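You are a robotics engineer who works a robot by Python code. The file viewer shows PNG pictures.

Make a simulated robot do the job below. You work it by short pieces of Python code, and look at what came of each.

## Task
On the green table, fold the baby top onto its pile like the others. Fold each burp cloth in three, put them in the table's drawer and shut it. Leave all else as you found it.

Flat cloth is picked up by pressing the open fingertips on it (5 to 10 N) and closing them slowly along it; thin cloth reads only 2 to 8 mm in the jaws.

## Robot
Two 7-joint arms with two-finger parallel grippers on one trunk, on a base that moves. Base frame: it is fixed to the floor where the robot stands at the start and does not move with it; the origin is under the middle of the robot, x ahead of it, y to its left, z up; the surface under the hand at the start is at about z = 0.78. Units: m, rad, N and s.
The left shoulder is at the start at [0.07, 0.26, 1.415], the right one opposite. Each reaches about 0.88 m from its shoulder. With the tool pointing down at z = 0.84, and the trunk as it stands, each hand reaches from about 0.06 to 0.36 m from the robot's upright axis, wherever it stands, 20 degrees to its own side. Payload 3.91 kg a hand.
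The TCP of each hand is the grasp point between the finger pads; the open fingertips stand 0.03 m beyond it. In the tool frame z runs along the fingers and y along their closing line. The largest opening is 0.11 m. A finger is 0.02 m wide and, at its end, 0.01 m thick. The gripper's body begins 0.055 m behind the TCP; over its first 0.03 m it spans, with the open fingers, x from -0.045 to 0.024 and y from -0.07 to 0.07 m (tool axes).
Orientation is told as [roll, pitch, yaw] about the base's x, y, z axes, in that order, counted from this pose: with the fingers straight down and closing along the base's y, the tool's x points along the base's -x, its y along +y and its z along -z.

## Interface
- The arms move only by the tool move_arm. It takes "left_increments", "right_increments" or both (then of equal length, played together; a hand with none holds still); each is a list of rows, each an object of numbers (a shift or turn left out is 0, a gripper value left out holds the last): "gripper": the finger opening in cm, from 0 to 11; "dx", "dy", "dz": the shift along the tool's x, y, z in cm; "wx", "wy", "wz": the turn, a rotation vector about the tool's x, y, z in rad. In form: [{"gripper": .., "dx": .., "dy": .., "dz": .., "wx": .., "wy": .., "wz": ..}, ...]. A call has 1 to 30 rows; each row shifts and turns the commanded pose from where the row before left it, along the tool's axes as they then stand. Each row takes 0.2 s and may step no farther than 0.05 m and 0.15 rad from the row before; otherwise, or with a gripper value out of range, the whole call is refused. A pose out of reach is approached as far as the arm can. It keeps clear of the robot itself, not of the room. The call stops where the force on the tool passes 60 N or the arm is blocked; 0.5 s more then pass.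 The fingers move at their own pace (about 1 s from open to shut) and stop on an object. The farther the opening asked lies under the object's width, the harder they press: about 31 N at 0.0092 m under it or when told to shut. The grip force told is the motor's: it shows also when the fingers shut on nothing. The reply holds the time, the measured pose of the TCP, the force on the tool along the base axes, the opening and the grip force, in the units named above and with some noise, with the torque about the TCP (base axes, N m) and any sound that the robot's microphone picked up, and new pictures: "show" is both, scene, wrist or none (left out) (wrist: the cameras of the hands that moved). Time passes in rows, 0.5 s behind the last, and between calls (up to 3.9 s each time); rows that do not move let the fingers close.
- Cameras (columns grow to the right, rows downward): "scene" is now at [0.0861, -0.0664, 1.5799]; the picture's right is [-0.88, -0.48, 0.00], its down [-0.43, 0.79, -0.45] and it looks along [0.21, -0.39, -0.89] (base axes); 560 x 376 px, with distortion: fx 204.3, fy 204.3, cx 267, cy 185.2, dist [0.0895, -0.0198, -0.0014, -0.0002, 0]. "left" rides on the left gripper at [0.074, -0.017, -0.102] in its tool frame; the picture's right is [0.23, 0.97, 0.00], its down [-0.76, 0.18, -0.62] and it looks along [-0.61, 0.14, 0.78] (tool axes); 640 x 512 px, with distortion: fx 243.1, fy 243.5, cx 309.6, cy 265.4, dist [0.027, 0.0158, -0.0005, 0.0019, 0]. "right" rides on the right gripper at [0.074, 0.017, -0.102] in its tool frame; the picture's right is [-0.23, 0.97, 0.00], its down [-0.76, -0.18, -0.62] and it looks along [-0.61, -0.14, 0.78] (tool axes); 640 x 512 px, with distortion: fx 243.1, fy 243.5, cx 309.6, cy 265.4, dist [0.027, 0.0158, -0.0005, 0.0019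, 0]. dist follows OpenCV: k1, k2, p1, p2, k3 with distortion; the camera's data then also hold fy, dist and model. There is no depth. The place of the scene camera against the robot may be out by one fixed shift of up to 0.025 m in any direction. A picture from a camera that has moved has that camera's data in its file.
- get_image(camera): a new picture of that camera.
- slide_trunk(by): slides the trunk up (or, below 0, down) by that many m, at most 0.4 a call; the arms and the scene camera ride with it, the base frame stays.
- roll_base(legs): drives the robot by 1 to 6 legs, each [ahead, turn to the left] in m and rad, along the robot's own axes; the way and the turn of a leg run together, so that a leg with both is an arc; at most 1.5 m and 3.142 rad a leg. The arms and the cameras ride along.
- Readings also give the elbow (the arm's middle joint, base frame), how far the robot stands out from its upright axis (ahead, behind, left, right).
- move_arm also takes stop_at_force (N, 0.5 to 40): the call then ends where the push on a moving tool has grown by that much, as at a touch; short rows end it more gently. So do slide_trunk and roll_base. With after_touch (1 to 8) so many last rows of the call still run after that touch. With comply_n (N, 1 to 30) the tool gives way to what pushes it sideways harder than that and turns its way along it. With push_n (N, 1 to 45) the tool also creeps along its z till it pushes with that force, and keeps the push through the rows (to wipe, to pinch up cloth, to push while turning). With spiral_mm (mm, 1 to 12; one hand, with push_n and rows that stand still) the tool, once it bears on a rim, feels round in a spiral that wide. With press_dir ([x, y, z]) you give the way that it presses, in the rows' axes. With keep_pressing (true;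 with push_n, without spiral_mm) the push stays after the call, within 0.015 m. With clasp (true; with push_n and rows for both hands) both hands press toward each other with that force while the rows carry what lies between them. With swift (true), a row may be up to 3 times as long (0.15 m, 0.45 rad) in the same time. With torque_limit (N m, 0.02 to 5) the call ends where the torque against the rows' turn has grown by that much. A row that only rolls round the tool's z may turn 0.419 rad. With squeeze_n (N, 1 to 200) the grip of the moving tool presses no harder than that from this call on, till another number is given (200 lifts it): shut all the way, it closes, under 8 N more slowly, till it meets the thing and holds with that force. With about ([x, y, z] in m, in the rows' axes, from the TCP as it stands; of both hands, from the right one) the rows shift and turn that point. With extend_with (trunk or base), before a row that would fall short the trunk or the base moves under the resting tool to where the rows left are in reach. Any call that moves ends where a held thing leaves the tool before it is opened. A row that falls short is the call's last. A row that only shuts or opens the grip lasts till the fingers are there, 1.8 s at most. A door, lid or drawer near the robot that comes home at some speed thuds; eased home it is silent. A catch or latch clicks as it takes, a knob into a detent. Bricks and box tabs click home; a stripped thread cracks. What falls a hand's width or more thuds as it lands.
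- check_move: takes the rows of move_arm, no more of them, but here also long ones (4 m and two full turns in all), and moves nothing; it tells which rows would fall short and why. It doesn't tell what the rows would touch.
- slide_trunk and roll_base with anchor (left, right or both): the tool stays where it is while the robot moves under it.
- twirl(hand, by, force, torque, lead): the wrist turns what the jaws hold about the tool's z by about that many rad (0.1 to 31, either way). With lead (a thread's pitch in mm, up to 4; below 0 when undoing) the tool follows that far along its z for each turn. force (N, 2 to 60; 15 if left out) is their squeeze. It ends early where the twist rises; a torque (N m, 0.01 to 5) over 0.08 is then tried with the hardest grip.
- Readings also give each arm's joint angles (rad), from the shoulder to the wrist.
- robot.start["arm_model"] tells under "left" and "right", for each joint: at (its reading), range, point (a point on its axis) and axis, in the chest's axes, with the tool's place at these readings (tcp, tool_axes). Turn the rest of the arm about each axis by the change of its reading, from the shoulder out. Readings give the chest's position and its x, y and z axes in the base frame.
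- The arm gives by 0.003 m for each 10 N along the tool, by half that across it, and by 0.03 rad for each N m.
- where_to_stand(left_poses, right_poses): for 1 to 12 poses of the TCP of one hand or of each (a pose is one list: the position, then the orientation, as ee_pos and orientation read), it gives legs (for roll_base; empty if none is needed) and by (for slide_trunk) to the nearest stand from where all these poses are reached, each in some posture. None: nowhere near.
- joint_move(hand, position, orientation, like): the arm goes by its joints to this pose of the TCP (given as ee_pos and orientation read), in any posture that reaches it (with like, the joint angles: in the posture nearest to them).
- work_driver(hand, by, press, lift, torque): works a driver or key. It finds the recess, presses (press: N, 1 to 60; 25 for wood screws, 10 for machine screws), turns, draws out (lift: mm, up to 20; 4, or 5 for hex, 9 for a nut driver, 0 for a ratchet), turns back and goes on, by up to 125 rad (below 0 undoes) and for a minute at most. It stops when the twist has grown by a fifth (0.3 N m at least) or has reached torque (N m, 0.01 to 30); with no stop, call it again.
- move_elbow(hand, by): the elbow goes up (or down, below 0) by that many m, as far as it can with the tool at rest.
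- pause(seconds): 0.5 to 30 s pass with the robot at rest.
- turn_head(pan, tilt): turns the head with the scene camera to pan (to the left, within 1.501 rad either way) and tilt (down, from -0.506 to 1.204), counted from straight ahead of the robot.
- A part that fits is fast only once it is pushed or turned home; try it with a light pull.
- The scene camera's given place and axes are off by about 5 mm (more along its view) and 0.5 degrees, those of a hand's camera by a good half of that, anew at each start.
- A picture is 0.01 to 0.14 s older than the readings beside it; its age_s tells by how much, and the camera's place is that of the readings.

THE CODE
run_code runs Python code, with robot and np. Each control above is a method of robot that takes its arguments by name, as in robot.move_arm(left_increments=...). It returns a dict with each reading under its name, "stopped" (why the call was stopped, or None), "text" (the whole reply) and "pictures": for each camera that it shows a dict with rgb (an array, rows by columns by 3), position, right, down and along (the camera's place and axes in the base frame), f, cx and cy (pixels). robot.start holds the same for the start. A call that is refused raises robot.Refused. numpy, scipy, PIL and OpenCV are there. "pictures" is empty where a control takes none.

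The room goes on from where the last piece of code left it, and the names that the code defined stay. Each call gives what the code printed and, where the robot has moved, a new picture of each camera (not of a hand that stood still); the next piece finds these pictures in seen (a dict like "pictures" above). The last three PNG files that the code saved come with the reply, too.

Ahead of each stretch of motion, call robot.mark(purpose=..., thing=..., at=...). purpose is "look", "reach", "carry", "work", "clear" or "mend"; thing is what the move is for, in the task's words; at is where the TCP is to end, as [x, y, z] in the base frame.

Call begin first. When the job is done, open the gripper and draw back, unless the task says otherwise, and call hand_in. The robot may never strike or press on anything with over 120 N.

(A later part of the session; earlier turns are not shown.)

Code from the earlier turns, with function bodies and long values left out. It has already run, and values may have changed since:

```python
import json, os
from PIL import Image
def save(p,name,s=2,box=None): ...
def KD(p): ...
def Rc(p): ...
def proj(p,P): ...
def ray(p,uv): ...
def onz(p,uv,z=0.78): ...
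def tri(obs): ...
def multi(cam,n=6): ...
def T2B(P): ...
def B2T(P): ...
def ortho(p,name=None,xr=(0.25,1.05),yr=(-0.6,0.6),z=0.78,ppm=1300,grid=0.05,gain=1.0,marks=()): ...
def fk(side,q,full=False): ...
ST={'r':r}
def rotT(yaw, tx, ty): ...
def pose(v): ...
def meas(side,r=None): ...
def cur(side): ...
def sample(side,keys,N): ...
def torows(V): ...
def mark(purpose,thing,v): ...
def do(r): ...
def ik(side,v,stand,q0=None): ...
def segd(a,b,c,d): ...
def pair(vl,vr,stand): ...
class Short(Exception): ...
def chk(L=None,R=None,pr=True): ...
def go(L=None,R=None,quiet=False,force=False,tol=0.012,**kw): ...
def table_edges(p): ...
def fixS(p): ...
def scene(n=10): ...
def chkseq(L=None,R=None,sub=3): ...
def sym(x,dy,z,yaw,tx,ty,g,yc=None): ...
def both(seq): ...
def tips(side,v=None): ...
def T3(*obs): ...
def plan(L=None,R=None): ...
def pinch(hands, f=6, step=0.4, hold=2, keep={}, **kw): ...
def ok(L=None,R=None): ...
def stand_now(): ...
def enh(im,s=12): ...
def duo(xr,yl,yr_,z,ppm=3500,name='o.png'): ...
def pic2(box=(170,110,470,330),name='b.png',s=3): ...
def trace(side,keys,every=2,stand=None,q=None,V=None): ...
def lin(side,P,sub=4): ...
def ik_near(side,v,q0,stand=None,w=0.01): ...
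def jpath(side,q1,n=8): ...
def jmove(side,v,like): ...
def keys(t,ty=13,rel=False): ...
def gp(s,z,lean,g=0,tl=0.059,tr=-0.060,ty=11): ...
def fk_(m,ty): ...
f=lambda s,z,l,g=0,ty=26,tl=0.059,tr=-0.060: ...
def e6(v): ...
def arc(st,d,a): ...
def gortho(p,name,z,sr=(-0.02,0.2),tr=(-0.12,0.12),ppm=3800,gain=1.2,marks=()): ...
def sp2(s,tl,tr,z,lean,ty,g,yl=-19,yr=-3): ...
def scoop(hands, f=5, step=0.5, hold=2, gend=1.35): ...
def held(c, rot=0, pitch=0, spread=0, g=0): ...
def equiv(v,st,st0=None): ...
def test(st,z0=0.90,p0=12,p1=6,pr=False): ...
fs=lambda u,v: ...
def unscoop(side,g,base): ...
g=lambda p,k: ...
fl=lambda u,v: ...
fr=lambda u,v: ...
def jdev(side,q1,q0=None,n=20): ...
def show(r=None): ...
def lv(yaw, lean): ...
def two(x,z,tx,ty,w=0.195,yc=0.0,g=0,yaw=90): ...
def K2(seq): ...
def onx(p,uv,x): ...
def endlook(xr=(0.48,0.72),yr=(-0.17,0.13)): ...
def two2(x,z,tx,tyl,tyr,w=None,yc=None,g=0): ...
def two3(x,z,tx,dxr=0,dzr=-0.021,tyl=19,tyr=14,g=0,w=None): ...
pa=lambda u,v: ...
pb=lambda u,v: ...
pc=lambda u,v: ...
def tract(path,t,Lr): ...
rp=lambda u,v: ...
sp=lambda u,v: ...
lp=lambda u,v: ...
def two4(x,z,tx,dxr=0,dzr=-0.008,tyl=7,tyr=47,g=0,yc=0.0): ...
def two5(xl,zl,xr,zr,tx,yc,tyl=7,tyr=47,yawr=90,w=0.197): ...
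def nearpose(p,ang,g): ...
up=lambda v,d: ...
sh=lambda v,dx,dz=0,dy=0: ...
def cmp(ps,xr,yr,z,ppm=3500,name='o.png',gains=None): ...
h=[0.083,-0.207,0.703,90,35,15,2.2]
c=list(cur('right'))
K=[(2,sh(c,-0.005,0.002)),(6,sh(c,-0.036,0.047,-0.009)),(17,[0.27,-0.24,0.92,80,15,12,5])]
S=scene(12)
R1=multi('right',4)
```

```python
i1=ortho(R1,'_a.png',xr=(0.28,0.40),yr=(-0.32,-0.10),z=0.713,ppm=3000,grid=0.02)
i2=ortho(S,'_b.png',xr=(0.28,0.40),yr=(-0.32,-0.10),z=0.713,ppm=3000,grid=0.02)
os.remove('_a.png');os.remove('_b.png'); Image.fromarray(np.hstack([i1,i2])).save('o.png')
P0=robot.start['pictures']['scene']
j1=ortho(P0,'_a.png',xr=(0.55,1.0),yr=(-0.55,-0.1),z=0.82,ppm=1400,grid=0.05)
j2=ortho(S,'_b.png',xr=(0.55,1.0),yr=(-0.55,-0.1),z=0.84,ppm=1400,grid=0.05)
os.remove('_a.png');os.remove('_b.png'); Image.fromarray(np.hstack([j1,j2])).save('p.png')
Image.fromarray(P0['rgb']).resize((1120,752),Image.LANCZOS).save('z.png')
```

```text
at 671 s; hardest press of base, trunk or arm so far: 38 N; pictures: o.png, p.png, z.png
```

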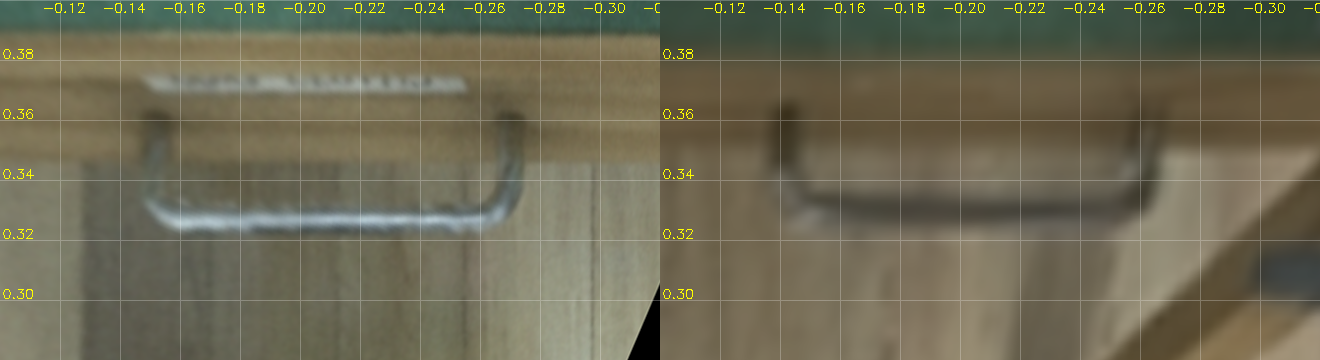

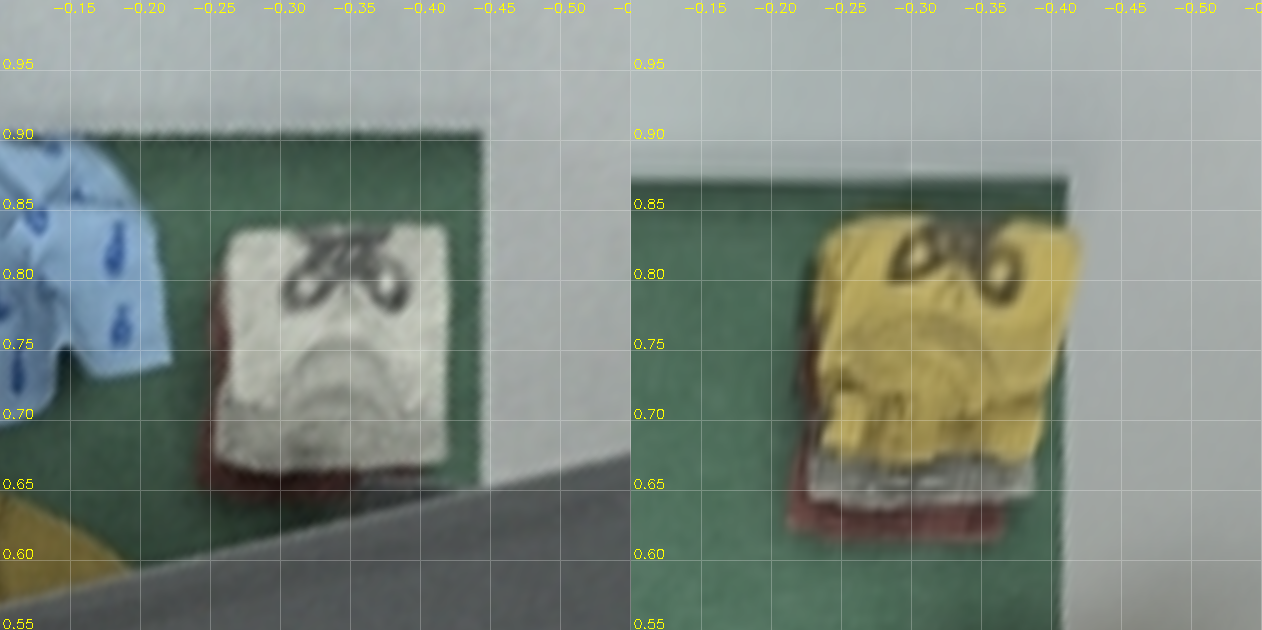

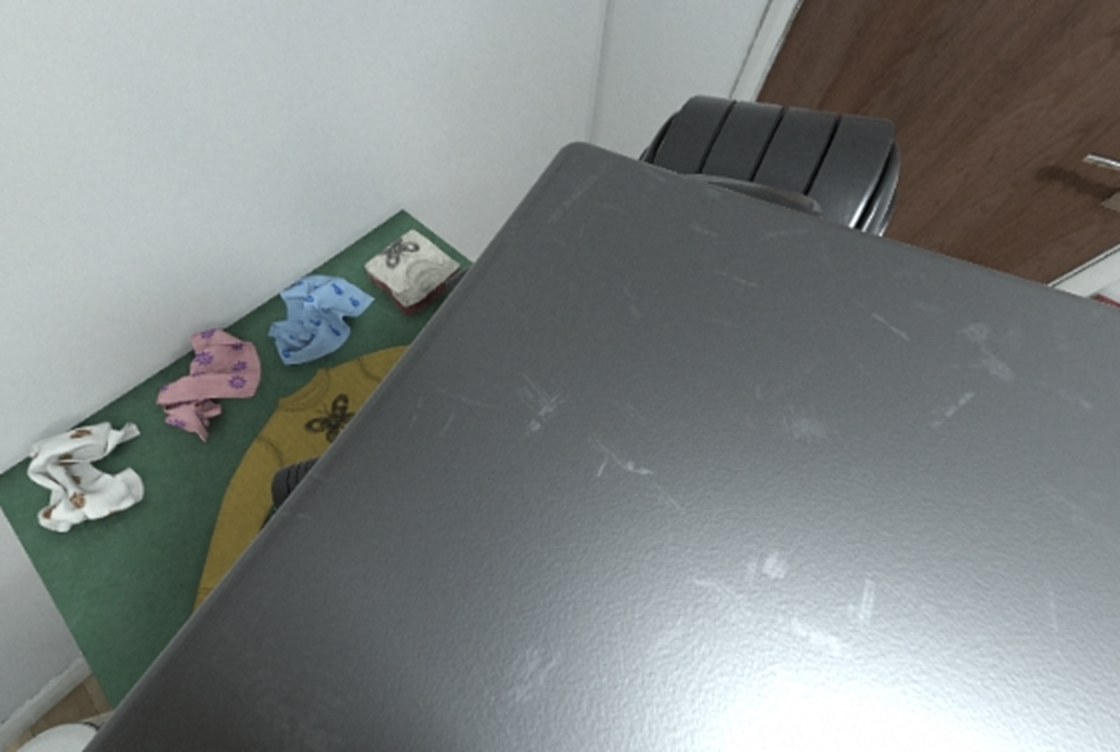

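Request:
hand_in()

```text
Handed in.
```

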